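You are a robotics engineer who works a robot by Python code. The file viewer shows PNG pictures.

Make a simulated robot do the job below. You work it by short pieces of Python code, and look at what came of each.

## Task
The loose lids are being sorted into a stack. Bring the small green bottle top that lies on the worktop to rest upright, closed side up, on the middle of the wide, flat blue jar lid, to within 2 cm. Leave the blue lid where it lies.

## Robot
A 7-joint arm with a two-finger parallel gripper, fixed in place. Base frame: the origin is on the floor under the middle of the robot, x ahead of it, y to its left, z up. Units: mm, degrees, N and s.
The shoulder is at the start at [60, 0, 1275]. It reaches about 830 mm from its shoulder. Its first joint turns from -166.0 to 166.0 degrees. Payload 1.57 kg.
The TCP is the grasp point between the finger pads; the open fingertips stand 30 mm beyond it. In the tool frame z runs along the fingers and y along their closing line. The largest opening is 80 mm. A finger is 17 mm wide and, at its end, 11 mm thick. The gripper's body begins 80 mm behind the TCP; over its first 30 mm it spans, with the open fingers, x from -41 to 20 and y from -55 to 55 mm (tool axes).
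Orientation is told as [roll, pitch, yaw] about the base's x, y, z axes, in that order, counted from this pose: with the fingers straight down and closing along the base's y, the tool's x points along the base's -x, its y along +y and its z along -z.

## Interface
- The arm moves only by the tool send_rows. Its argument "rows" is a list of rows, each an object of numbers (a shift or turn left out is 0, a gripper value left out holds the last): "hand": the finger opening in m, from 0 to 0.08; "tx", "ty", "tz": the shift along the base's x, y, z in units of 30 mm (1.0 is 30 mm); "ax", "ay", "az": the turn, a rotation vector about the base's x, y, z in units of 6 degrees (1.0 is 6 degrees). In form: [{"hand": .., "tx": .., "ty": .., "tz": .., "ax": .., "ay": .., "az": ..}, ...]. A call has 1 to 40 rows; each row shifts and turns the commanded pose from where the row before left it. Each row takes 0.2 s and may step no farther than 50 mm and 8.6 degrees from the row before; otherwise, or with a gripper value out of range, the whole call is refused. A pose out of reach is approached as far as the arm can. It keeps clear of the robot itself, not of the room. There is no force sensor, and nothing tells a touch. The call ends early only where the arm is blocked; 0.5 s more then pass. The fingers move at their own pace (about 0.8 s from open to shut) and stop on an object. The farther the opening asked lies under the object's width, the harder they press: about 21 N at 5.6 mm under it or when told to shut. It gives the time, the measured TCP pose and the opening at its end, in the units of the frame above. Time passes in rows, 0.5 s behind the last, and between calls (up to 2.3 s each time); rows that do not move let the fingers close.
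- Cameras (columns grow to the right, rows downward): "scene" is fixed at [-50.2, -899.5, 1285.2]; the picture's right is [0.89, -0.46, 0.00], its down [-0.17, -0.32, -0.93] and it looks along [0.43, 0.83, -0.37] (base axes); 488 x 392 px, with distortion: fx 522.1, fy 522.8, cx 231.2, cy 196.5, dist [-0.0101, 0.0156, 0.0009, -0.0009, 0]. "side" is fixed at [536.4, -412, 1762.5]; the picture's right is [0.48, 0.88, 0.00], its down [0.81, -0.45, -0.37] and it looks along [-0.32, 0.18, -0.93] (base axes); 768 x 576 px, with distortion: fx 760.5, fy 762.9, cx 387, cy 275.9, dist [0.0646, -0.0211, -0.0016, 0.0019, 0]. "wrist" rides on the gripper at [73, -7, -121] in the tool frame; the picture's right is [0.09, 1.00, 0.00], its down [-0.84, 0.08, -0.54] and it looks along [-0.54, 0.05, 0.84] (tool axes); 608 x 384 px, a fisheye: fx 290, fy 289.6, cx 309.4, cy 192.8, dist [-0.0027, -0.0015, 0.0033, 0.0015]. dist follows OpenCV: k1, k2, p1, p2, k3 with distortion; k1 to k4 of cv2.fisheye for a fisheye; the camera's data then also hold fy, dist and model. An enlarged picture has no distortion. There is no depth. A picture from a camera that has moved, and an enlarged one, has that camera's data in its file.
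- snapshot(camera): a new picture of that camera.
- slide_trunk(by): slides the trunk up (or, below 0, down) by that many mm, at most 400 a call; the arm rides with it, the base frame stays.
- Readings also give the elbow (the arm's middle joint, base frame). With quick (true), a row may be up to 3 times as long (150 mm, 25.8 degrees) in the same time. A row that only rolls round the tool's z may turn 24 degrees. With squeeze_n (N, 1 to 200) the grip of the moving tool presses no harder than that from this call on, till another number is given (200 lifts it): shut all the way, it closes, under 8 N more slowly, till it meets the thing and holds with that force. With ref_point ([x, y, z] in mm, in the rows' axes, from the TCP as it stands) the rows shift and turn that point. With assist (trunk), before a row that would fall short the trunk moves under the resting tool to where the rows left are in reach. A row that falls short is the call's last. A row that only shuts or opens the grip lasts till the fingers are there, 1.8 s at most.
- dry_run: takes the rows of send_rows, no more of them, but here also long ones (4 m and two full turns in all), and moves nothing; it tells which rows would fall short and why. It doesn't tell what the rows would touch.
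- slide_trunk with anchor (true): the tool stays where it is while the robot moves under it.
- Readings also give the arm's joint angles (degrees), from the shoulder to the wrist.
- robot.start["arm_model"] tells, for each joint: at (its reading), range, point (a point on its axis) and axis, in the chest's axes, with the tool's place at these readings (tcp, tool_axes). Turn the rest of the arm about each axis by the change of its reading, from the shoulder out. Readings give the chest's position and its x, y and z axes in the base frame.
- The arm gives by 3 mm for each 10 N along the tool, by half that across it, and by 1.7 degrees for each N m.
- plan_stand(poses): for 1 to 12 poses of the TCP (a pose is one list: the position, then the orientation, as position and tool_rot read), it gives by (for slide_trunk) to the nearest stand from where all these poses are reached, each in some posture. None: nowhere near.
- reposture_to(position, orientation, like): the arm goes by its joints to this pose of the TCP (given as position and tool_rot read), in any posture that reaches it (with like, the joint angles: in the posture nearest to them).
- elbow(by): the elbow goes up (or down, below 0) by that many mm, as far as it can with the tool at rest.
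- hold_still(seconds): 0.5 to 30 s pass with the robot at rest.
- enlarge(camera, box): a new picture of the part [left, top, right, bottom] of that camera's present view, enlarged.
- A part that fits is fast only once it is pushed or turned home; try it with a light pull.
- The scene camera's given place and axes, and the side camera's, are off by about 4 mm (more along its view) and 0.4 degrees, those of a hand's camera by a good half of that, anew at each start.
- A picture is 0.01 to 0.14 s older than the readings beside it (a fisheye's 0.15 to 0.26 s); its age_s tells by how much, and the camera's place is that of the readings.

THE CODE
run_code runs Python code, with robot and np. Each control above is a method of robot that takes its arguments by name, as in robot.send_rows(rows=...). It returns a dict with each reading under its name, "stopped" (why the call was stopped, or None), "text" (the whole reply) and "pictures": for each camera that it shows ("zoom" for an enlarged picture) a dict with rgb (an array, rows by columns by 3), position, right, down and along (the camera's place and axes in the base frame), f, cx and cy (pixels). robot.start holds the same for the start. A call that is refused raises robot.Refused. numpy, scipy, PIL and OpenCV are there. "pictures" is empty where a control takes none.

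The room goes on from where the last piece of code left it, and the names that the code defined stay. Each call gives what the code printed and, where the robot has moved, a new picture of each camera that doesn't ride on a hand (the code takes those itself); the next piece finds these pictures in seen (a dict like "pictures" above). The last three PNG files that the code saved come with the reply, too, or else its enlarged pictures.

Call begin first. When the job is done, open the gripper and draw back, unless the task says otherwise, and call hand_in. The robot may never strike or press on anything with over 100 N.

Request:
begin()

```text
The code runs in /workdir/runs/start0.
time_s: 0.0
position: [420.9, -85.0, 1165.8]
tool_rot: [-0.1, 0.1, 0.0]
opening: 80.0
joint angles: [64.8, 84.9, -65.0, 111.3, 94.6, -115.2, 46.5]
elbow: [212.4, -260.6, 1260.9]
trunk travel left (down, up): [-650.0, 340.0]
chest position: [0.2, 0.2, 1274.8]
chest axes: [[1.0, 0.0, 0.0], [0.0, 1.0, 0.0], [0.0, 0.0, 1.0]]
at 0 s; pictures: scene, side
```

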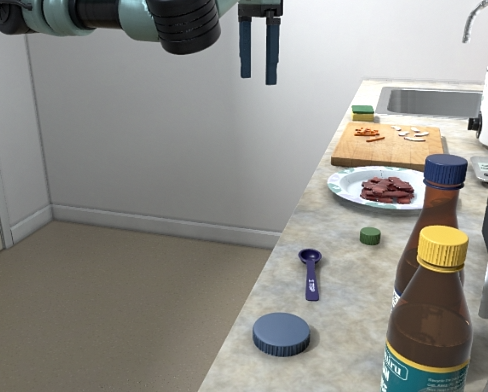

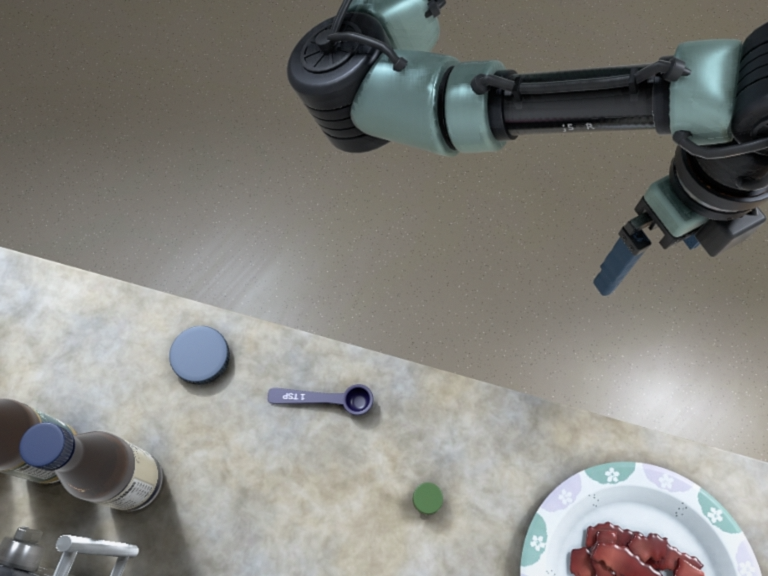

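```python
import json
print({k:v for k,v in robot.start.items() if k not in('pictures',)})
for k,p in robot.start['pictures'].items():
    print(k,{a:b for a,b in p.items() if a!='rgb'})
from PIL import Image
z1=robot.enlarge(camera='side',box=[388,458,468,538])
z2=robot.enlarge(camera='scene',box=[340,206,400,266])
for i,z in enumerate((z1,z2)):
    p=z['pictures']['zoom']; print(p['rgb'].shape,{a:b for a,b in p.items() if a!='rgb'})
w=robot.snapshot(camera='wrist')
print({a:b for a,b in w['pictures']['wrist'].items() if a!='rgb'})
Image.fromarray(z1['pictures']['zoom']['rgb']).save('a.png')
Image.fromarray(z2['pictures']['zoom']['rgb']).save('b.png')
Image.fromarray(w['pictures']['wrist']['rgb']).save('c.png')
```

```text
{'stopped': None, 'text': 'time_s: 0.0\nposition: [420.9, -85.0, 1165.8]\ntool_rot: [-0.1, 0.1, 0.0]\nopening: 80.0\njoint angles: [64.8, 84.9, -65.0, 111.3, 94.6, -115.2, 46.5]\nelbow: [212.4, -260.6, 1260.9]\ntrunk travel left (down, up): [-650.0, 340.0]\nchest position: [0.2, 0.2, 1274.8]\nchest axes: [[1.0, 0.0, 0.0], [0.0, 1.0, 0.0], [0.0, 0.0, 1.0]]', 'time_s': 0.0, 'position': [420.9, -85.0, 1165.8], 'tool_rot': [-0.1, 0.1, 0.0], 'opening': 80.0, 'joint angles': [64.8, 84.9, -65.0, 111.3, 94.6, -115.2, 46.5], 'elbow': [212.4, -260.6, 1260.9], 'trunk travel left (down, up)': [-650.0, 340.0], 'chest position': [0.2, 0.2, 1274.8], 'chest axes': [[1.0, 0.0, 0.0], [0.0, 1.0, 0.0], [0.0, 0.0, 1.0]], 'arm_model': {'at': [64.78, 84.95, -64.97, 111.33, 94.56, -115.17, 46.47], 'range': [[-164.0, 164.0], [-66.0, 124.0], [-147.0, 147.0], [2.0, 147.0], [-164.0, 164.0], [-115.0, 115.0], [-172.0, 172.0]], 'point': [[60.0, 0.0, 90.0], [60.0, 0.0, 0.0], [98.2, -81.1, -7.9], [212.6, -259.7, -13.7], [293.6, -218.2, 29.2], [420.9, -84.4, 115.9], [420.9, -84.4, 45.9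]], 'axis': [[0.0, 0.0, -1.0], [-0.9047, -0.426, 0.0], [0.4244, -0.9012, -0.0881], [-0.3488, -0.2524, 0.9026], [0.624, 0.656, 0.4246], [0.7248, -0.689, -0.0007], [-0.001, 0.0, -1.0]], 'slides': [False, False, False, False, False, False, False], 'tcp': [420.7, -84.4, -109.1], 'tool_axes': [[-1.0, 0.0003, 0.001], [0.0003, 1.0, 0.0], [-0.001, 0.0, -1.0]]}}
scene {'position': array([ -50.2, -899.5, 1285.2]), 'right': array([ 0.8889, -0.4581,  0.    ]), 'down': array([-0.1673, -0.3246, -0.931 ]), 'along': array([ 0.4265,  0.8275, -0.3651]), 'f': 522.1, 'cx': 231.2, 'cy': 196.5, 'fy': 522.8, 'dist': array([-0.0101,  0.0156,  0.0009, -0.0009,  0.    ]), 'model': 'radial', 'age_s': 0.033}
wrist {'position': array([ 347.1,  -90.7, 1287.1]), 'right': array([-0.0913,  0.9958, -0.0012]), 'down': array([0.8377, 0.0775, 0.5406]), 'along': array([ 0.5384,  0.0482, -0.8413]), 'f': 290.0, 'cx': 309.4, 'cy': 192.8, 'fy': 289.6, 'dist': array([-0.0027, -0.0015,  0.0033,  0.0015]), 'model': 'fisheye', 'age_s': 0.208}
side {'position': array([ 536.4, -412. , 1762.5]), 'right': array([0.4836, 0.8753, 0.    ]), 'down': array([ 0.8131, -0.4493, -0.3702]), 'along': array([-0.324,  0.179, -0.929]), 'f': 760.5, 'cx': 387.0, 'cy': 275.9, 'fy': 762.9, 'dist': array([ 0.0646, -0.0211, -0.0016,  0.0019,  0.    ]), 'model': 'radial', 'age_s': 0.025}
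(576, 768, 3) {'position': array([ 536.4, -412. , 1762.5]), 'right': array([0.4836, 0.8753, 0.    ]), 'down': array([ 0.8131, -0.4493, -0.3702]), 'along': array([-0.324,  0.179, -0.929]), 'f': 5553.7, 'cx': 86.8, 'cy': -1321.4, 'age_s': 0.025}
(392, 488, 3) {'position': array([ -50.2, -899.5, 1285.2]), 'right': array([ 0.8889, -0.4581,  0.    ]), 'down': array([-0.1673, -0.3246, -0.931 ]), 'along': array([ 0.4265,  0.8275, -0.3651]), 'f': 3409.5, 'cx': -663.7, 'cy': -62.0, 'age_s': 0.033}
{'position': array([ 347.1,  -90.7, 1287.1]), 'right': array([-0.0913,  0.9958, -0.0012]), 'down': array([0.8377, 0.0775, 0.5406]), 'along': array([ 0.5384,  0.0482, -0.8413]), 'f': 290.0, 'cx': 309.4, 'cy': 192.8, 'fy': 289.6, 'dist': array([-0.0027, -0.0015,  0.0033,  0.0015]), 'model': 'fisheye', 'age_s': 0.208}
at 0 s; pictures: a.png, b.png, c.png
```

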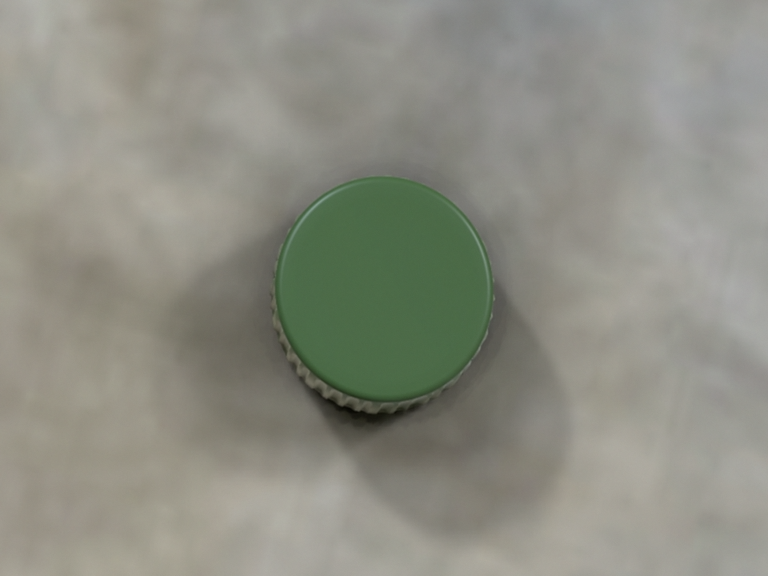

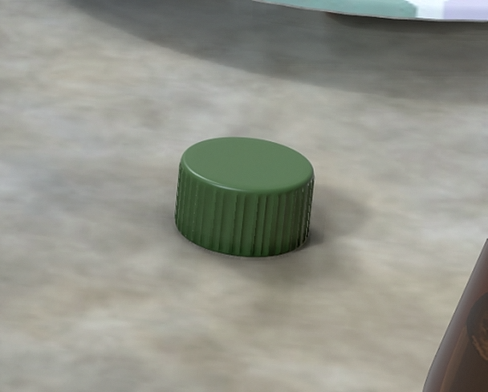

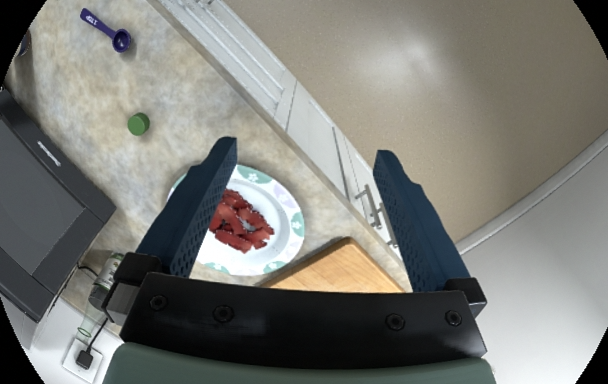

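```python
import cv2
def ray(p,u,v):
    K=np.array([[p['f'],0,p['cx']],[0,p.get('fy',p['f']),p['cy']],[0,0,1.]])
    pt=np.array([[[u,v]]],float)
    if p.get('model')=='fisheye': x,y=cv2.fisheye.undistortPoints(pt,K,np.array(p['dist'],float))[0,0]
    elif 'dist' in p: x,y=cv2.undistortPoints(pt,K,np.array(p['dist'],float))[0,0]
    else: x,y=(u-p['cx'])/p['f'],(v-p['cy'])/p['f']
    d=x*np.array(p['right'])+y*np.array(p['down'])+np.array(p['along'])
    return np.array(p['position'],float),d/np.linalg.norm(d)
def tri(rs):
    A=np.zeros((3,3));b=np.zeros(3)
    for o,d in rs:
        M=np.eye(3)-np.outer(d,d);A+=M;b+=M@o
    X=np.linalg.solve(A,b)
    return X,[round(float(np.linalg.norm(np.cross(X-o,d))),1) for o,d in rs]
def onz(p,u,v,z):
    o,d=ray(p,u,v);return o+d*(z-o[2])/d[2]
def proj(p,X):
    X=np.atleast_2d(np.array(X,float))-p['position']
    c=np.stack([X@p['right'],X@p['down'],X@p['along']],1)
    K=np.array([[p['f'],0,p['cx']],[0,p.get('fy',p['f']),p['cy']],[0,0,1.]])
    if p.get('model')=='fisheye': return cv2.fisheye.projectPoints(c[None],np.zeros(3),np.zeros(3),K,np.array(p['dist'],float))[0][0]
    return cv2.projectPoints(c,np.zeros(3),np.zeros(3),K,np.array(p.get('dist',np.zeros(5)),float))[0][:,0]
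P1=z1['pictures']['zoom'];P2=z2['pictures']['zoom'];W0=w['pictures']['wrist']
print(tri([ray(P1,385,289),ray(P2,247,165)]))
print(tri([ray(P1,385,289),ray(P2,247,165),ray(W0,137,124)]))
z3=robot.enlarge(camera='side',box=[150,305,250,405])
z4=robot.enlarge(camera='scene',box=[236,295,326,375])
Image.fromarray(z3['pictures']['zoom']['rgb']).save('a.png')
Image.fromarray(z4['pictures']['zoom']['rgb']).save('b.png')
```

```text
(array([ 487.07236907, -335.93690736,  933.45804812]), [0.7, 0.7])
(array([ 485.58031477, -334.09127414,  929.6203543 ]), [1.3, 4.5, 5.3])
at 0 s; pictures: a.png, b.png
```

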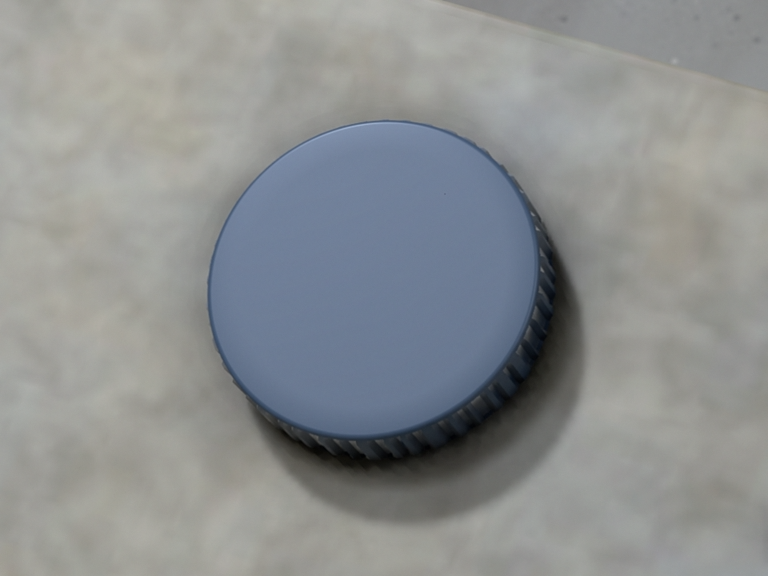

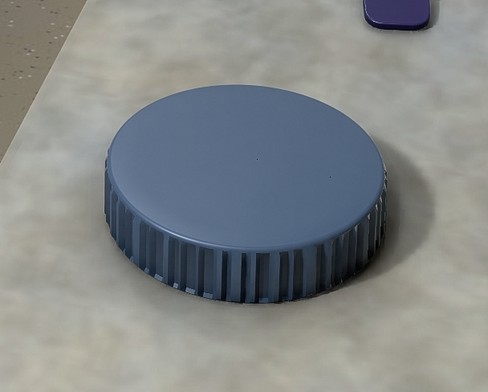

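```python
P3=z3['pictures']['zoom'];P4=z4['pictures']['zoom']
B,e=tri([ray(P3,374,280),ray(P4,247,166)]);print(B,e)
G,e=tri([ray(P1,385,289),ray(P2,247,165)])
print('green d',np.linalg.norm(onz(P1,276,289,G[2])-onz(P1,494,289,G[2])))
print('blue d',np.linalg.norm(onz(P3,208,290,B[2])-onz(P3,540,270,B[2])))
def circ(c,r,z): 
    a=np.linspace(0,2*np.pi,120);return np.stack([c[0]+r*np.cos(a),c[1]+r*np.sin(a),0*a+z],1)
for h in (0,12,14,16,18,20):
    a=proj(P2,circ(G,16,G[2]-h));b=proj(P4,circ(B,33,B[2]-h))
    print(h,a.min(0).round(),a.max(0).round(),b.min(0).round(),b.max(0).round())
S=robot.start['pictures']['scene'];D=robot.start['pictures']['side']
print('blue bottle cap',tri([ray(S,446,160),ray(D,41,444)]))
print('spoon',tri([ray(S,310,254),ray(D,358,399)]),tri([ray(S,312,299),ray(D,268,396)]))
for u,v in [(0,247),(384,354),(768,462),(520,570),(620,462),(120,490)]: print(u,v,onz(D,u,v,917))
for u,v in [(0,90),(116,208),(60,150),(40,320)]: print('w',u,v,onz(W0,u,v,917),onz(W0,u,v,1100))
```

```text
[ 226.69999175 -484.4245913   930.31175452] [1.3, 1.3]
green d 31.40145341841846
blue d 64.60532374970774
0 [176. 136.] [313. 193.] [99. 83.] [386. 255.]
12 [172. 181.] [308. 238.] [ 98. 124.] [383. 299.]
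14 [171. 188.] [307. 246.] [ 98. 131.] [383. 307.]
16 [170. 195.] [306. 253.] [ 98. 138.] [382. 314.]
18 [170. 202.] [305. 261.] [ 98. 145.] [382. 322.]
20 [169. 210.] [304. 268.] [ 98. 152.] [381. 329.]
blue bottle cap (array([ 314.63120196, -601.05204926, 1149.55037725]), [1.0, 1.0])
spoon (array([ 359.67790915, -351.34348078,  931.35645498]), [1.3, 1.3]) (array([ 304.54121784, -436.45100159,  919.41450852]), [0.3, 0.3])
0 247 [ -15.22989473 -637.75113426  917.        ]
384 354 [ 324.17794452 -298.72125897  917.        ]
768 462 [626.71176627   4.36330365 917.        ]
520 570 [ 591.77204244 -286.67551057  917.        ]
620 462 [ 552.39299    -133.32576531  917.        ]
120 490 [ 318.39994469 -617.36571568  917.        ]
w 0 90 [ 400.41032211 -697.09278542  917.        ] [ 374.05044925 -397.25522873 1100.        ]
w 116 208 [ 651.02391555 -426.98097052  917.        ] [ 500.74540557 -260.70316018 1100.        ]
w 60 150 [ 532.87706527 -534.78570544  917.        ] [ 441.01755988 -315.20266276 1100.        ]
w 40 320 [ 1370.45179235 -1209.26240379   917.        ] [ 864.44428627 -656.17696771 1100.        ]
at 0 s; pictures: none, as the robot has not moved
```

```python
from scipy.spatial.transform import Rotation as R
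cur=robot.start
def mk(dp,rv=(0,0,0),hand=None,step=30,astep=6):
    dp=np.array(dp,float);rv=np.array(rv,float)
    n=max(1,int(np.ceil(max(np.linalg.norm(dp)/step,np.linalg.norm(rv)/astep))))
    r=dict(tx=dp[0]/n/30,ty=dp[1]/n/30,tz=dp[2]/n/30,ax=rv[0]/n/6,ay=rv[1]/n/6,az=rv[2]/n/6)
    r={k:float(v) for k,v in r.items()}
    if hand is not None:r['hand']=hand
    return [dict(r) for _ in range(n)]
p0=np.array(cur['position'])
rows=mk(np.array([487,-336,1166])-p0,(0,0,-45),step=45)+mk((0,0,-216),step=45)+mk((0,0,90),step=45)+mk((-260,-148,0),step=45)+mk((0,0,-76),step=45)
print(len(rows));print(robot.dry_run(rows=rows)['text'])
print(robot.plan_stand(poses=[[487,-336,1100,0,0,-45],[487,-336,950,0,0,-45],[227,-484,964,0,0,-45],[227,-484,1100,0,0,-45]])['text'])
print('yellow',onz(S,443,238,1150),onz(S,443,238,1120))
```

```text
24
every row is in reach
by: 0.0
yellow [ 188.36681938 -709.94750461 1150.        ] [ 241.3032438  -667.88703965 1120.        ]
at 0 s; pictures: scene, side
```

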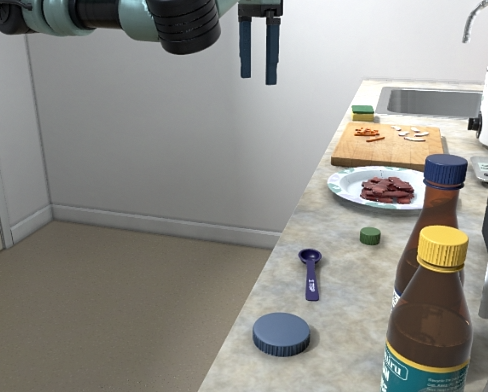

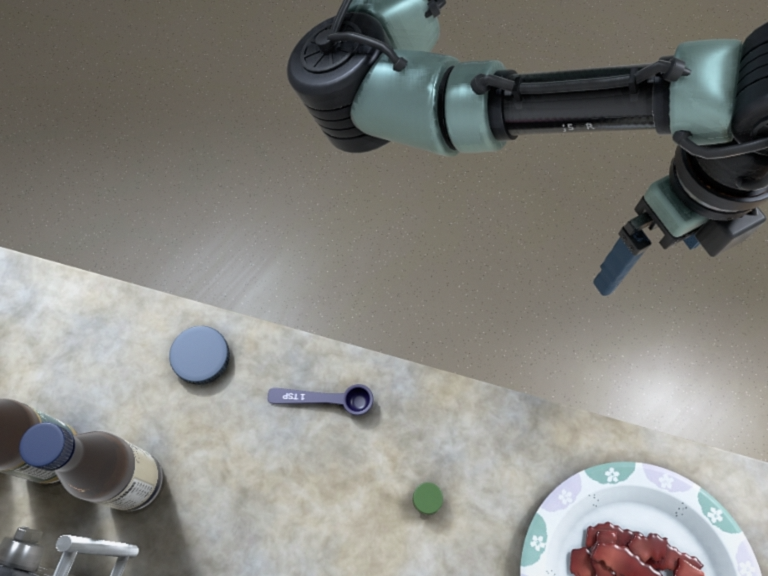

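```python
cmd=np.array(cur['position'],float)
def go(p,rv=(0,0,0),hand=None,step=30,**kw):
    global cmd,cur
    p=np.array(p,float)
    cur=robot.send_rows(rows=mk(p-cmd,rv,hand,step),**kw);cmd=p
    print(cur['text']);return cur
go([470,-320,1130],(0,0,-45),step=25)
W1=robot.snapshot(camera='wrist')['pictures']['wrist']
Image.fromarray(W1['rgb']).resize((1216,768),Image.LANCZOS).save('c.png')
print(proj(W1,G),proj(W1,B))
```

```text
time_s: 2.5
position: [468.0, -320.4, 1129.5]
tool_rot: [0.0, 0.0, -45.1]
opening: 80.0
joint angles: [72.0, 84.9, -71.5, 71.4, 79.0, -105.6, 42.2]
elbow: [177.8, -273.0, 1275.7]
joints allow a turn about the tool's z of: [130.0, -210.0]
trunk travel left (down, up): [-650.0, 340.0]
chest position: [0.7, -1.2, 1295.3]
chest axes: [[1.0, 0.0, 0.0], [0.0, 1.0, 0.0], [0.0, 0.0, 1.0]]
[[308.33084765 112.54218072]] [[88.22808336 51.93973328]]
at 2 s; pictures: scene, side, c.png
```

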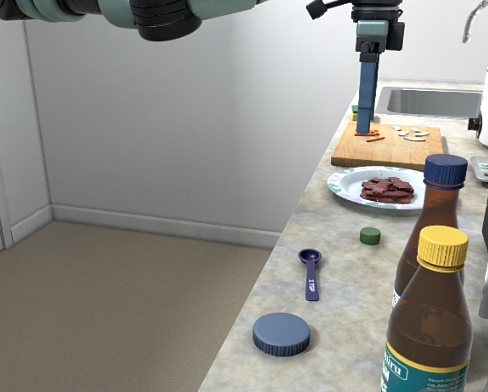

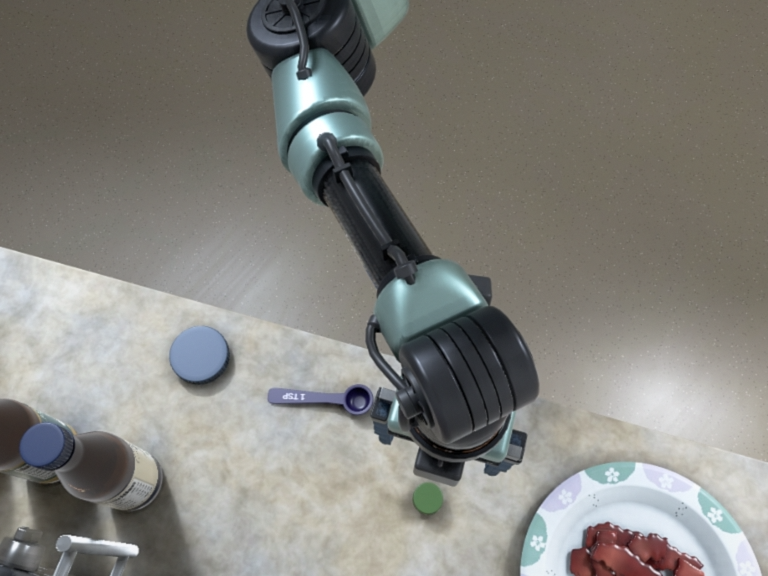

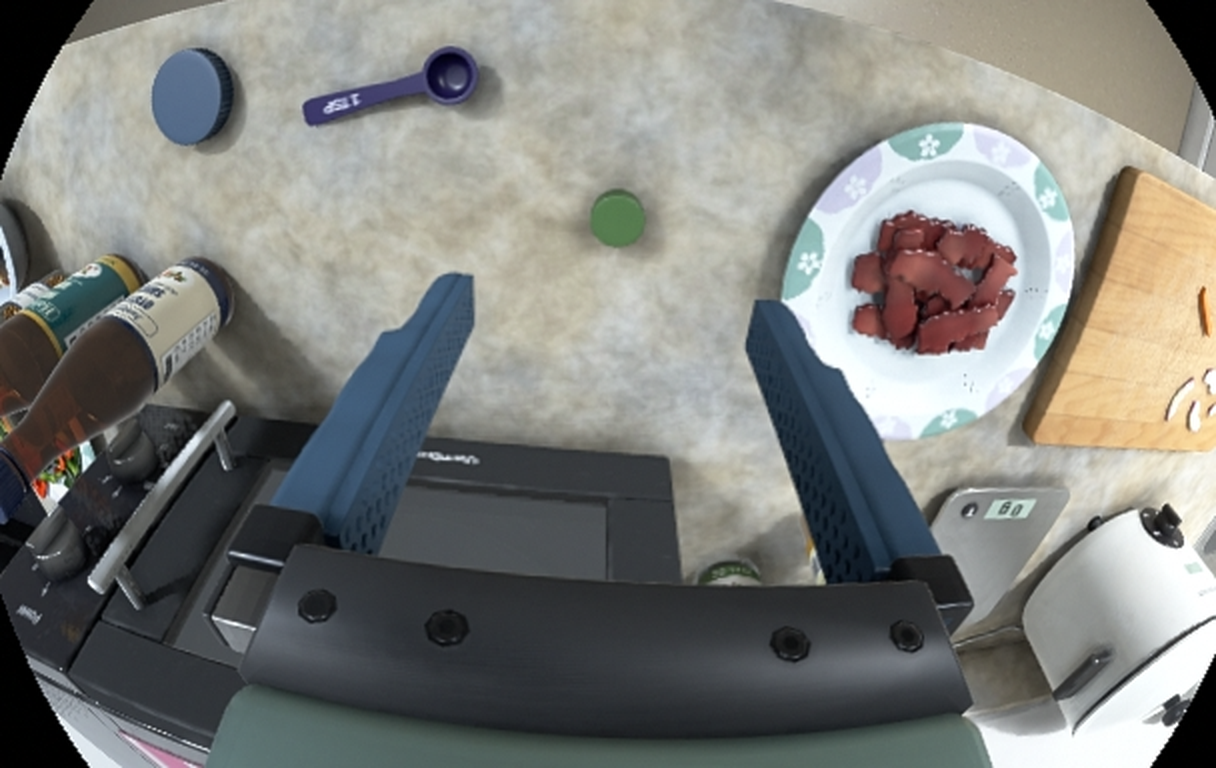

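```python
def green(p,near=None):
    im=p['rgb'].astype(int)
    m=((im[...,1]-im[...,0]>15)&(im[...,1]-im[...,2]>15)).astype(np.uint8)
    n,l,st,c=cv2.connectedComponentsWithStats(m)
    k=[i for i in range(1,n) if st[i,4]>60]
    i=min(k,key=lambda i:np.linalg.norm(c[i]-near))
    return c[i],st[i]
c,s=green(W1,proj(W1,G)[0]);print(c,s,onz(W1,*c,930))
go([487,-336,1010],step=20)
W2=robot.snapshot(camera='wrist')['pictures']['wrist']
c2,s=green(W2,proj(W2,G)[0]);print(c2,s,onz(W2,*c2,930),proj(W2,G))
Image.fromarray(W2['rgb']).resize((1216,768),Image.LANCZOS).save('c.png')
```

```text
[308.2046589  109.13144759] [295  96  27  27 601] [ 484.62461863 -334.06765752  930.        ]
time_s: 4.3
position: [486.5, -335.9, 1006.4]
tool_rot: [0.1, 0.0, -45.0]
opening: 80.0
joint angles: [68.8, 77.6, -80.7, 61.7, 74.8, -92.1, 36.6]
elbow: [192.8, -262.2, 1229.1]
joints allow a turn about the tool's z of: [140.0, -210.0]
trunk travel left (down, up): [-662.0, 328.0]
chest position: [-0.3, -0.3, 1289.0]
chest axes: [[1.0, 0.0, 0.0], [0.0, 1.0, 0.0], [0.0, 0.0, 1.0]]
[310.27986348 120.9883959 ] [ 290   99   42   44 1465] [ 482.38098022 -330.60491319  930.        ] [[308.73990619 131.79454726]]
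at 4 s; pictures: scene, side, c.png
```

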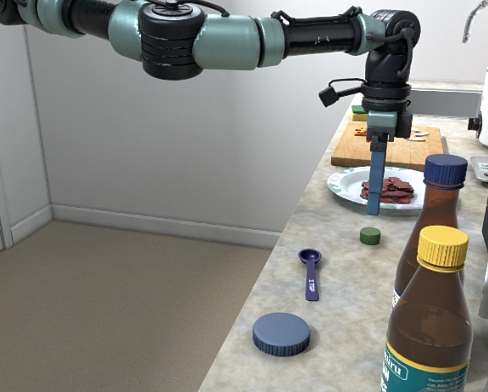

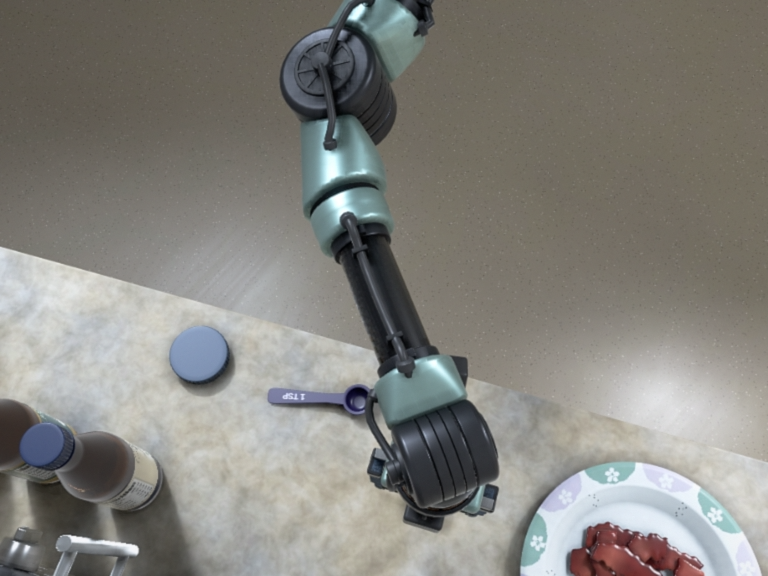

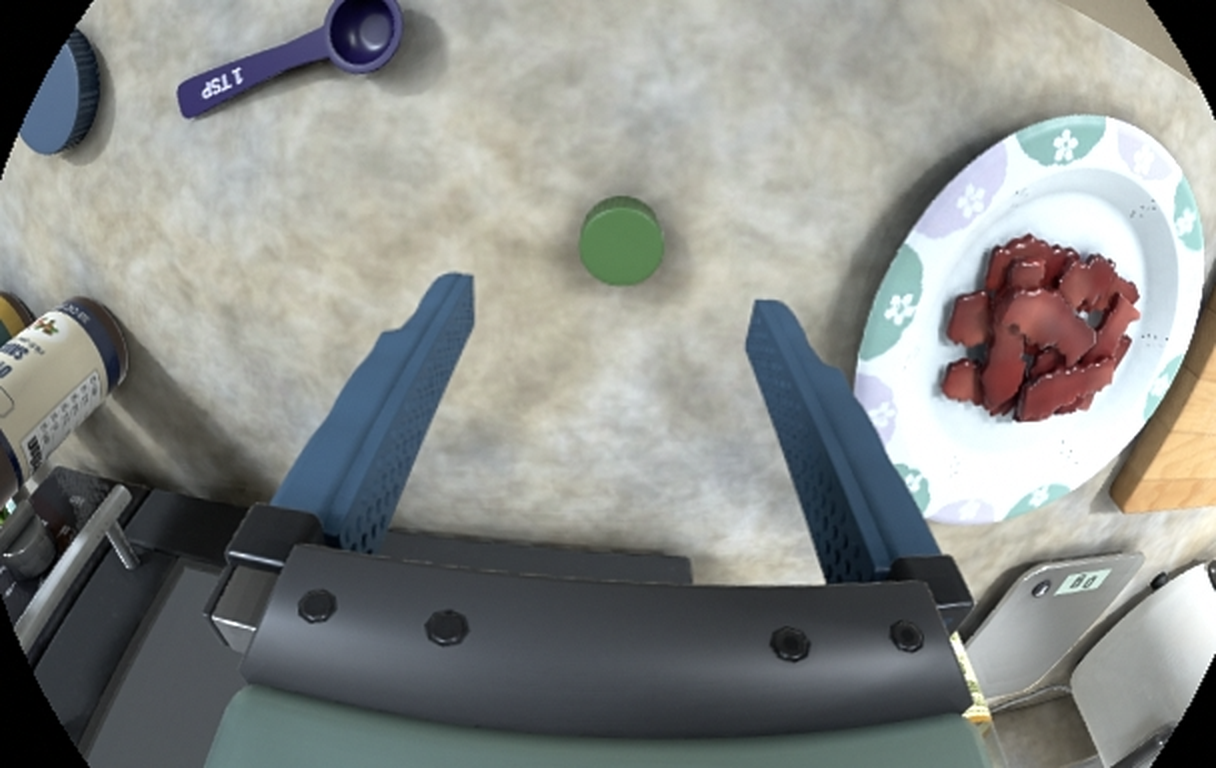

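```python
from PIL import ImageDraw
cur=robot.hold_still(seconds=0.6);print(cur['text'])
def toolR(cur):
    return R.from_euler('xyz',cur['tool_rot'],degrees=True).as_matrix()@np.diag([-1,1,-1.])
def tips(cur):
    Rm=toolR(cur);o=cur['opening']/2
    return np.array([np.array(cur['position'])+Rm@np.array([x,y,30]) for y in(-o,o) for x in(-8.5,8.5)])
def mark(p,pts,name,col='red'):
    im=Image.fromarray(p['rgb']);d=ImageDraw.Draw(im)
    for u,v in proj(p,pts): d.ellipse([u-2,v-2,u+2,v+2],outline=col)
    im.save(name)
Z=robot.enlarge(camera='scene',box=[330,175,420,255])['pictures']['zoom']
mark(Z,np.vstack([tips(cur),G]),'a.png');print(proj(Z,tips(cur)))
ZW=robot.enlarge(camera='wrist',box=[205,75,405,200])['pictures']['zoom']
mark(ZW,np.vstack([tips(cur),G]),'b.png');print(proj(ZW,tips(cur)))
```

```text
time_s: 4.9
position: [486.5, -335.8, 1006.8]
tool_rot: [0.1, -0.1, -45.0]
opening: 80.0
joint angles: [68.9, 77.6, -80.7, 61.9, 74.7, -92.1, 36.7]
elbow: [194.1, -267.0, 1228.5]
trunk travel left (down, up): [-662.0, 328.0]
chest position: [-0.3, -0.3, 1289.0]
chest axes: [[1.0, 0.0, 0.0], [0.0, 1.0, 0.0], [0.0, 0.0, 1.0]]
[[251.76723026 202.55343817]
 [193.9337336  195.80469782]
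 [265.73372942 109.43342553]
 [212.66715485 103.78212355]]
[[124.2218526  396.32372087]
 [120.74595616 321.17754529]
 [494.7552236  426.35557659]
 [512.09134014 354.63800993]]
at 5 s; pictures: scene, side, a.png, b.png
```

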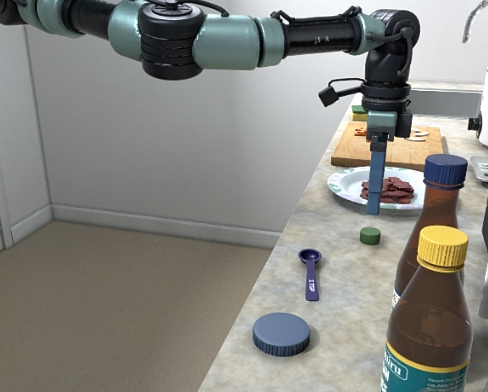

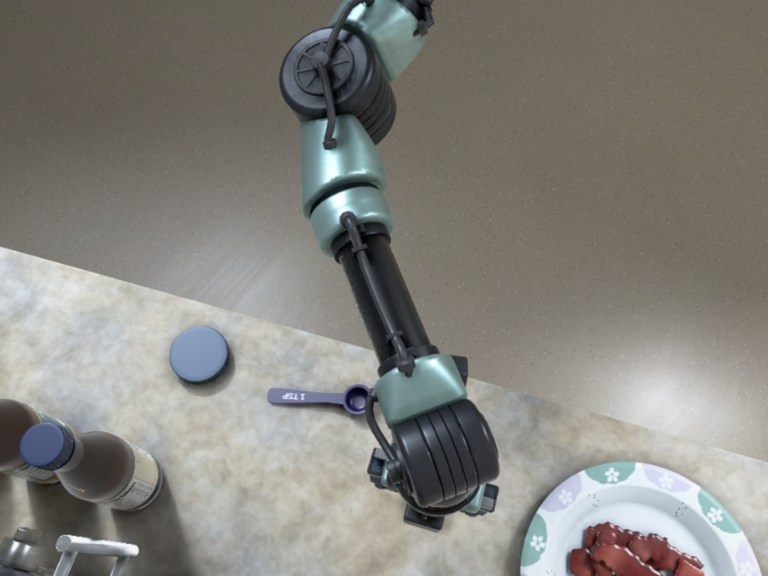

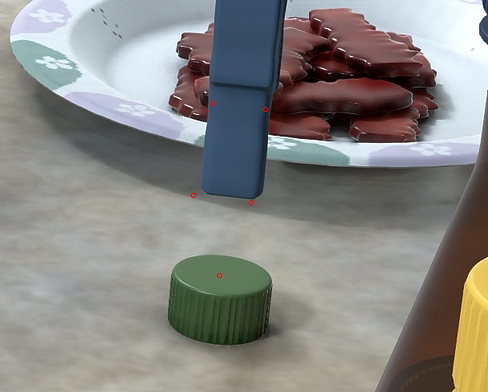

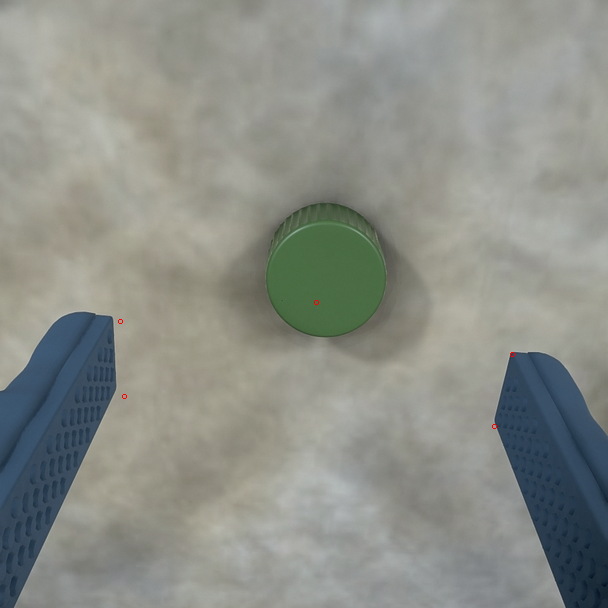

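```python
print(tri([ray(W0,137,124),ray(W1,308.3,110),ray(ZW,326,279)]))
for z in (927,930,933):
    print(z,onz(ZW,326,279,z),np.linalg.norm(onz(ZW,267,279,z)-onz(ZW,386,279,z)))
go([484.5,-332,975],step=12,hand=0.06)
cur=robot.hold_still(seconds=0.6);print(cur['text'])
Z=robot.enlarge(camera='scene',box=[330,185,420,265])['pictures']['zoom']
mark(Z,np.vstack([tips(cur),G]),'a.png');print(proj(Z,tips(cur)))
ZW2=robot.enlarge(camera='wrist',box=[225,85,385,205])['pictures']['zoom']
mark(ZW2,np.vstack([tips(cur),G]),'b.png');print(proj(ZW2,tips(cur)))
```

```text
(array([ 485.88951018, -334.66133936,  922.097531  ]), [2.5, 2.0, 2.4])
927 [ 485.56158923 -331.46643348  927.        ] 30.876883319574045
930 [ 484.74194397 -330.82151664  930.        ] 30.41557530185132
933 [ 483.92229872 -330.17659981  933.        ] 29.954267284128626
time_s: 5.9
position: [482.2, -331.7, 975.1]
tool_rot: [0.0, -0.1, -45.0]
opening: 59.8
joint angles: [69.4, 74.3, -81.1, 62.7, 72.1, -90.4, 37.0]
elbow: [191.3, -262.0, 1208.5]
joints allow a turn about the tool's z of: [140.0, -210.0]
trunk travel left (down, up): [-655.0, 335.0]
chest position: [0.8, 0.4, 1282.8]
chest axes: [[1.0, 0.0, -0.0002], [0.0, 1.0, 0.0001], [0.0002, -0.0001, 1.0]]
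time_s: 6.5
position: [481.9, -331.7, 975.4]
tool_rot: [0.1, -0.1, -45.0]
opening: 59.8
joint angles: [69.5, 74.4, -81.1, 62.7, 72.1, -90.4, 37.0]
elbow: [191.3, -262.0, 1208.5]
trunk travel left (down, up): [-655.0, 335.0]
chest position: [0.6, 0.5, 1282.8]
chest axes: [[1.0, 0.0, 0.0], [0.0, 1.0, 0.0], [0.0, 0.0, 1.0]]
[[222.78154495 232.19874636]
 [166.70928371 225.15939579]
 [234.9904258  157.99732077]
 [182.34501991 151.81873543]]
[[122.69046406 388.18909796]
 [121.33290169 291.39506571]
 [480.30573769 417.66059187]
 [499.15442069 324.29910161]]
at 6 s; pictures: scene, side, a.png, b.png
```

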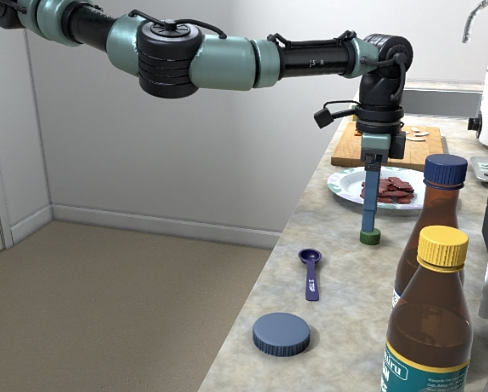

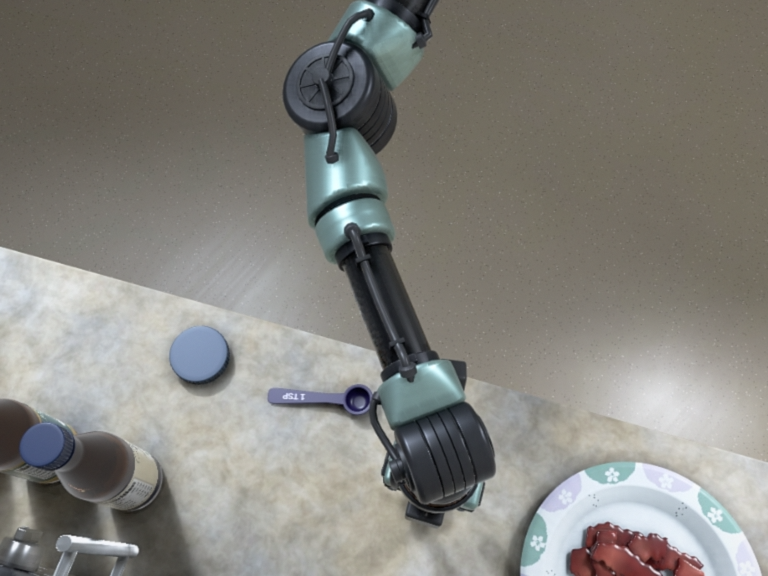

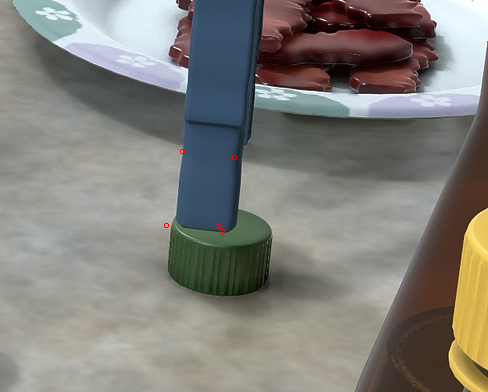

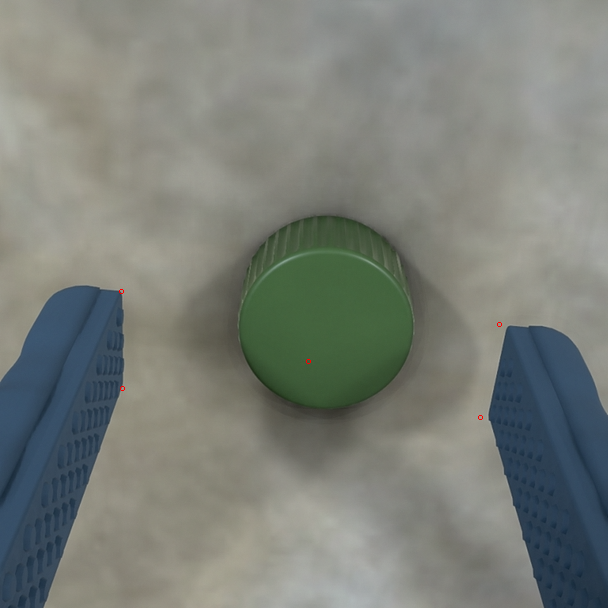

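```python
for z in (922,924,927,930,933):
    print(z,onz(ZW2,326,328,z).round(1),np.linalg.norm(onz(ZW2,239,326,z)-onz(ZW2,413,326,z)).round(2),onz(ZW,326,279,z).round(1),np.linalg.norm(onz(ZW,267,279,z)-onz(ZW,386,279,z)).round(2),onz(W1,308.6,110,z).round(1))
print(tri([ray(W1,308.6,110),ray(ZW,326,279),ray(ZW2,326,328)]))
# spoon bowl and blue lid by wrist parallax
print(tri([ray(W0,122.5,40.5),ray(W1,225.3,37.5)]), tri([ray(W1,225.3,37.5),ray(W2,181,17)]))
print(onz(W1,94.5,48,927), onz(W1,94.5,48,922))
```

```text
922 [ 488.1 -332.7  922. ] 32.02 [ 486.9 -332.5  922. ] 31.65 [ 487.5 -335.9  922. ]
924 [ 487.4 -332.2  924. ] 31.65 [ 486.4 -332.1  924. ] 31.34 [ 487.1 -335.5  924. ]
927 [ 486.4 -331.3  927. ] 31.1 [ 485.6 -331.5  927. ] 30.88 [ 486.4 -335.   927. ]
930 [ 485.3 -330.5  930. ] 30.55 [ 484.7 -330.8  930. ] 30.42 [ 485.7 -334.4  930. ]
933 [ 484.3 -329.6  933. ] 30.0 [ 483.9 -330.2  933. ] 29.95 [ 485.  -333.8  933. ]
(array([ 489.55453706, -335.35611035,  914.81572725]), [1.9, 1.4, 1.2])
(array([ 358.18957283, -350.75769584,  916.1512704 ]), [0.9, 0.9]) (array([ 358.82205793, -350.39184108,  915.43118461]), [0.2, 0.2])
[ 230.53517794 -475.43479404  927.        ] [ 227.70849025 -478.55878278  922.        ]
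at 6 s; pictures: none, as the robot has not moved
```

```python
go([487,-332,950],step=6)
cur=robot.hold_still(seconds=0.6);print(cur['text'])
Z=robot.enlarge(camera='scene',box=[335,200,405,265])['pictures']['zoom']
mark(Z,np.vstack([tips(cur),G]),'a.png');print(proj(Z,tips(cur)))
ZW3=robot.enlarge(camera='wrist',box=[225,95,385,215])['pictures']['zoom']
mark(ZW3,np.vstack([tips(cur)]),'b.png');print(proj(ZW3,tips(cur)))
```

```text
time_s: 7.8
position: [486.8, -331.5, 951.2]
tool_rot: [0.0, -0.1, -45.0]
opening: 59.8
joint angles: [67.9, 72.6, -81.1, 59.9, 70.5, -88.7, 35.8]
elbow: [194.8, -253.1, 1190.3]
joints allow a turn about the tool's z of: [140.0, -210.0]
trunk travel left (down, up): [-650.0, 340.0]
chest position: [0.8, -0.3, 1276.9]
chest axes: [[1.0, 0.0, 0.0], [0.0, 1.0, 0.0], [0.0, 0.0, 1.0]]
time_s: 8.4
position: [486.6, -331.5, 951.2]
tool_rot: [0.1, -0.1, -45.0]
opening: 59.8
joint angles: [68.0, 72.6, -81.1, 59.9, 70.5, -88.6, 35.9]
elbow: [194.8, -253.1, 1190.3]
trunk travel left (down, up): [-650.0, 340.0]
chest position: [0.8, -0.3, 1276.9]
chest axes: [[1.0, 0.0, 0.0], [0.0, 1.0, 0.0], [0.0, 0.0, 1.0]]
[[252.48565289 277.39520134]
 [184.37595036 268.35784518]
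 [267.04446612 182.15612789]
 [203.04558975 174.20959229]]
[[128.31132358 362.08072524]
 [127.33885101 264.17553669]
 [492.47363179 391.81427171]
 [512.30440436 297.42653851]]
at 8 s; pictures: scene, side, a.png, b.png
```

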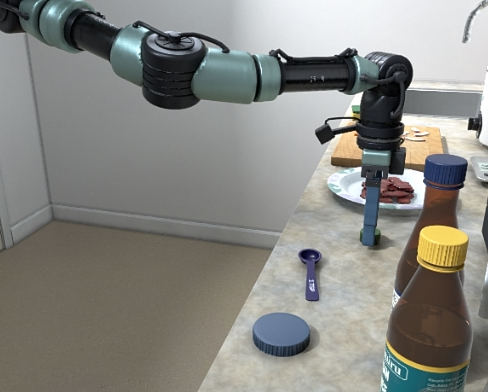

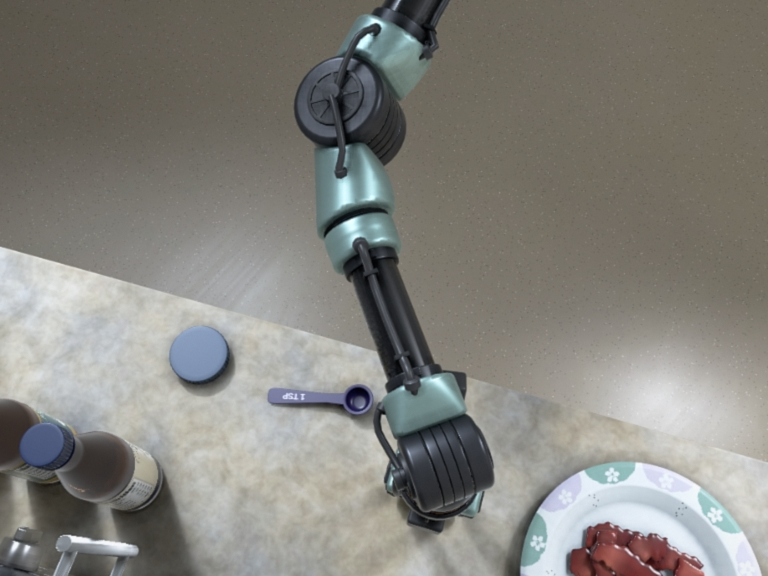

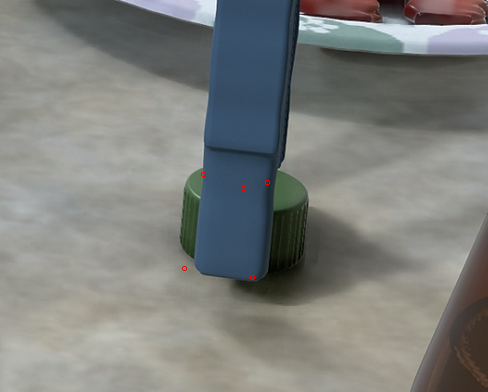

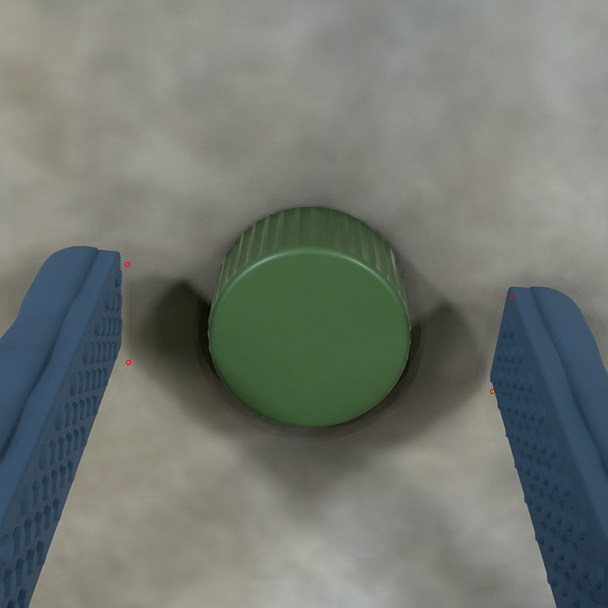

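```python
go([487,-332,945],step=3)
cur=robot.send_rows(rows=[{'hand':0.0}]+[{}]*4,squeeze_n=12);print(cur['text'])
Z=robot.enlarge(camera='scene',box=[335,200,405,265])['pictures']['zoom']
mark(Z,np.vstack([tips(cur)]),'a.png');print(proj(Z,tips(cur)))
ZW4=robot.enlarge(camera='wrist',box=[225,95,385,215])['pictures']['zoom']
mark(ZW4,np.vstack([tips(cur)]),'b.png');print(proj(ZW4,tips(cur)))
grasp=cur
```

```text
time_s: 9.2
position: [487.2, -331.5, 944.3]
tool_rot: [0.1, -0.1, -45.0]
opening: 59.8
joint angles: [67.8, 72.2, -81.2, 59.4, 70.2, -88.1, 35.6]
elbow: [195.7, -253.4, 1189.4]
joints allow a turn about the tool's z of: [140.0, -210.0]
trunk travel left (down, up): [-650.0, 340.0]
chest position: [0.8, -0.3, 1276.9]
chest axes: [[1.0, 0.0, 0.0], [0.0, 1.0, 0.0], [0.0, 0.0, 1.0]]
time_s: 11.7
position: [487.3, -331.5, 944.2]
tool_rot: [0.0, -0.1, -45.0]
opening: 30.8
joint angles: [67.8, 72.2, -81.2, 59.4, 70.2, -88.1, 35.6]
elbow: [195.7, -253.4, 1189.4]
joints allow a turn about the tool's z of: [140.0, -210.0]
trunk travel left (down, up): [-650.0, 340.0]
chest position: [0.8, -0.3, 1276.9]
chest axes: [[1.0, 0.0, 0.0], [0.0, 1.0, 0.0], [0.0, 0.0, 1.0]]
[[255.61399236 276.79512533]
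 [188.78004786 267.93300316]
 [263.08116406 227.35912259]
 [198.35026072 219.06221046]]
[[220.23545891 355.62848323]
 [224.51377767 259.36496518]
 [404.90471485 370.66757476]
 [419.5504517  276.19191398]]
at 12 s; pictures: scene, side, a.png, b.png
```

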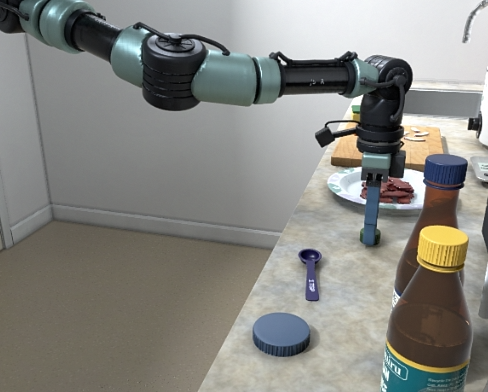

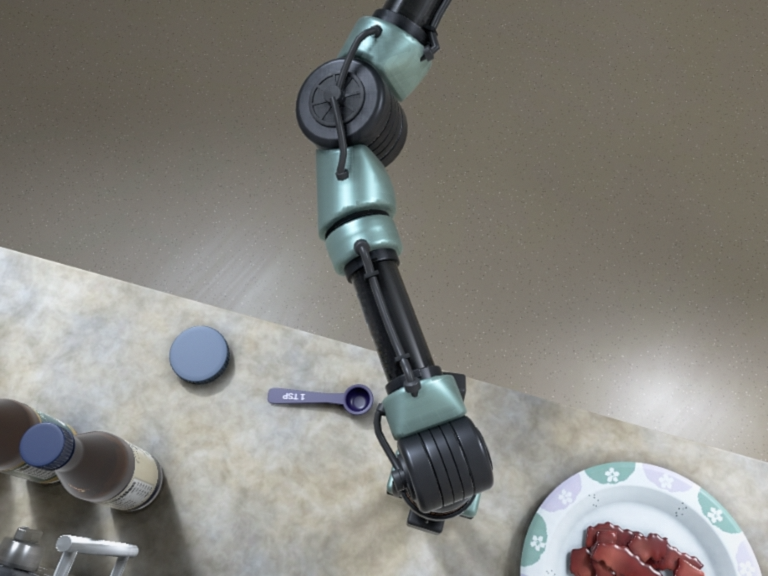

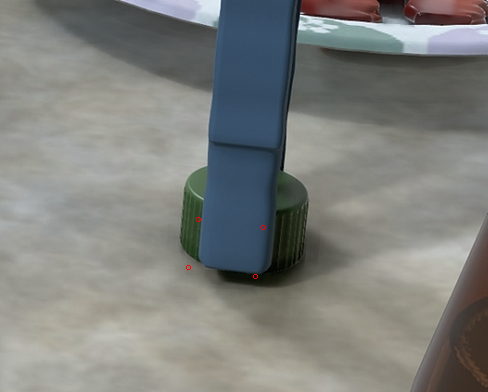

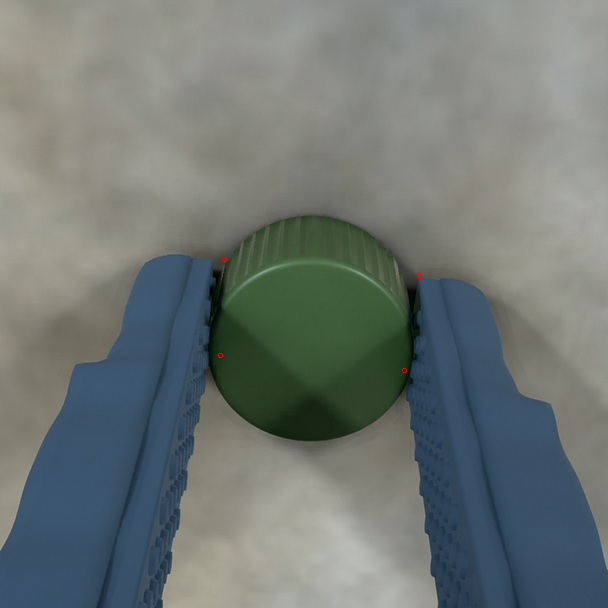

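```python
go([487,-332,1015],step=12)
Z=robot.enlarge(camera='scene',box=[335,170,405,250])['pictures']['zoom']
Image.fromarray(Z['rgb']).save('a.png')
```

```text
time_s: 13.4
position: [486.7, -332.0, 1015.4]
tool_rot: [0.1, -0.1, -45.0]
opening: 30.8
joint angles: [69.3, 78.3, -78.1, 64.0, 74.2, -95.2, 37.8]
elbow: [192.0, -264.6, 1220.0]
joints allow a turn about the tool's z of: [140.0, -210.0]
trunk travel left (down, up): [-650.0, 340.0]
chest position: [-0.2, 0.1, 1276.5]
chest axes: [[1.0, 0.0, -0.0001], [0.0, 1.0, 0.0], [0.0001, 0.0, 1.0]]
at 13 s; pictures: scene, side, a.png
```

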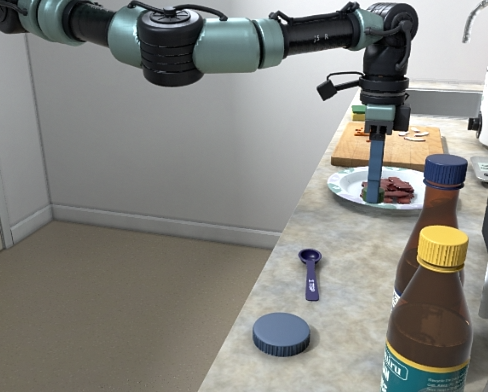

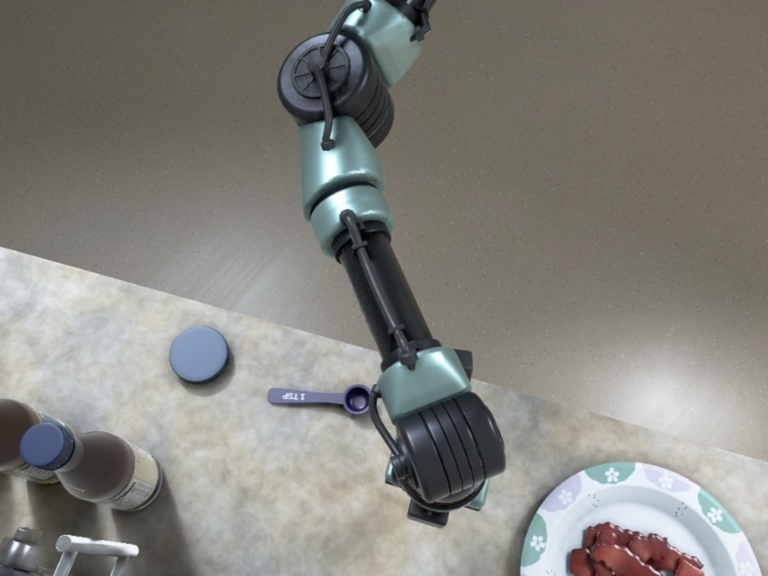

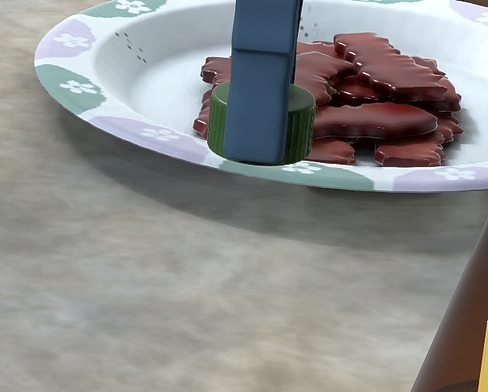

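```python
go([300,-405,1015],step=20)
go([226,-480,1015],step=15)
cur=robot.hold_still(seconds=0.6);print(cur['text'])
Z=robot.enlarge(camera='scene',box=[226,225,346,365])['pictures']['zoom']
mark(Z,np.vstack([tips(cur),B]),'a.png');print(proj(Z,tips(cur)))
ZW5=robot.enlarge(camera='wrist',box=[225,55,385,215])['pictures']['zoom']
mark(ZW5,np.vstack([tips(cur),B]),'b.png');print(proj(ZW5,tips(cur)))
```

```text
time_s: 16.0
position: [299.1, -406.1, 1015.2]
tool_rot: [-0.1, 0.1, -45.1]
opening: 30.8
joint angles: [102.8, 75.1, -80.0, 88.3, 74.7, -99.4, 27.9]
elbow: [23.5, -289.4, 1200.6]
joints allow a turn about the tool's z of: [150.0, -200.0]
trunk travel left (down, up): [-650.0, 340.0]
chest position: [0.5, -0.7, 1271.8]
chest axes: [[1.0, 0.0, 0.0001], [0.0, 1.0, 0.0], [-0.0001, 0.0, 1.0]]
time_s: 18.1
position: [224.2, -480.4, 1014.1]
tool_rot: [-0.2, 0.1, -45.1]
opening: 30.8
joint angles: [108.4, 76.2, -79.0, 76.2, 73.8, -97.3, 10.5]
elbow: [-2.9, -286.5, 1210.1]
joints allow a turn about the tool's z of: [170.0, -180.0]
trunk travel left (down, up): [-650.0, 340.0]
chest position: [0.8, -0.8, 1276.1]
chest axes: [[1.0, 0.0, 0.0], [0.0, 1.0, 0.0], [0.0, 0.0, 1.0]]
time_s: 18.7
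position: [224.5, -480.1, 1013.9]
tool_rot: [-0.2, 0.1, -45.1]
opening: 30.8
joint angles: [108.4, 76.2, -79.0, 76.3, 73.8, -97.3, 10.5]
elbow: [-2.9, -286.5, 1210.1]
trunk travel left (down, up): [-650.0, 340.0]
chest position: [0.8, -0.8, 1276.1]
chest axes: [[1.0, 0.0, 0.0], [0.0, 1.0, 0.0], [0.0, 0.0, 1.0]]
[[235.13756281 194.5062861 ]
 [191.84792113 187.13776207]
 [251.93102721 155.19514316]
 [210.50863014 148.48995388]]
[[221.9781369  440.93437951]
 [226.10854169 349.24748149]
 [398.06363262 455.62420979]
 [411.97260033 365.63668005]]
at 19 s; pictures: scene, side, a.png, b.png
```

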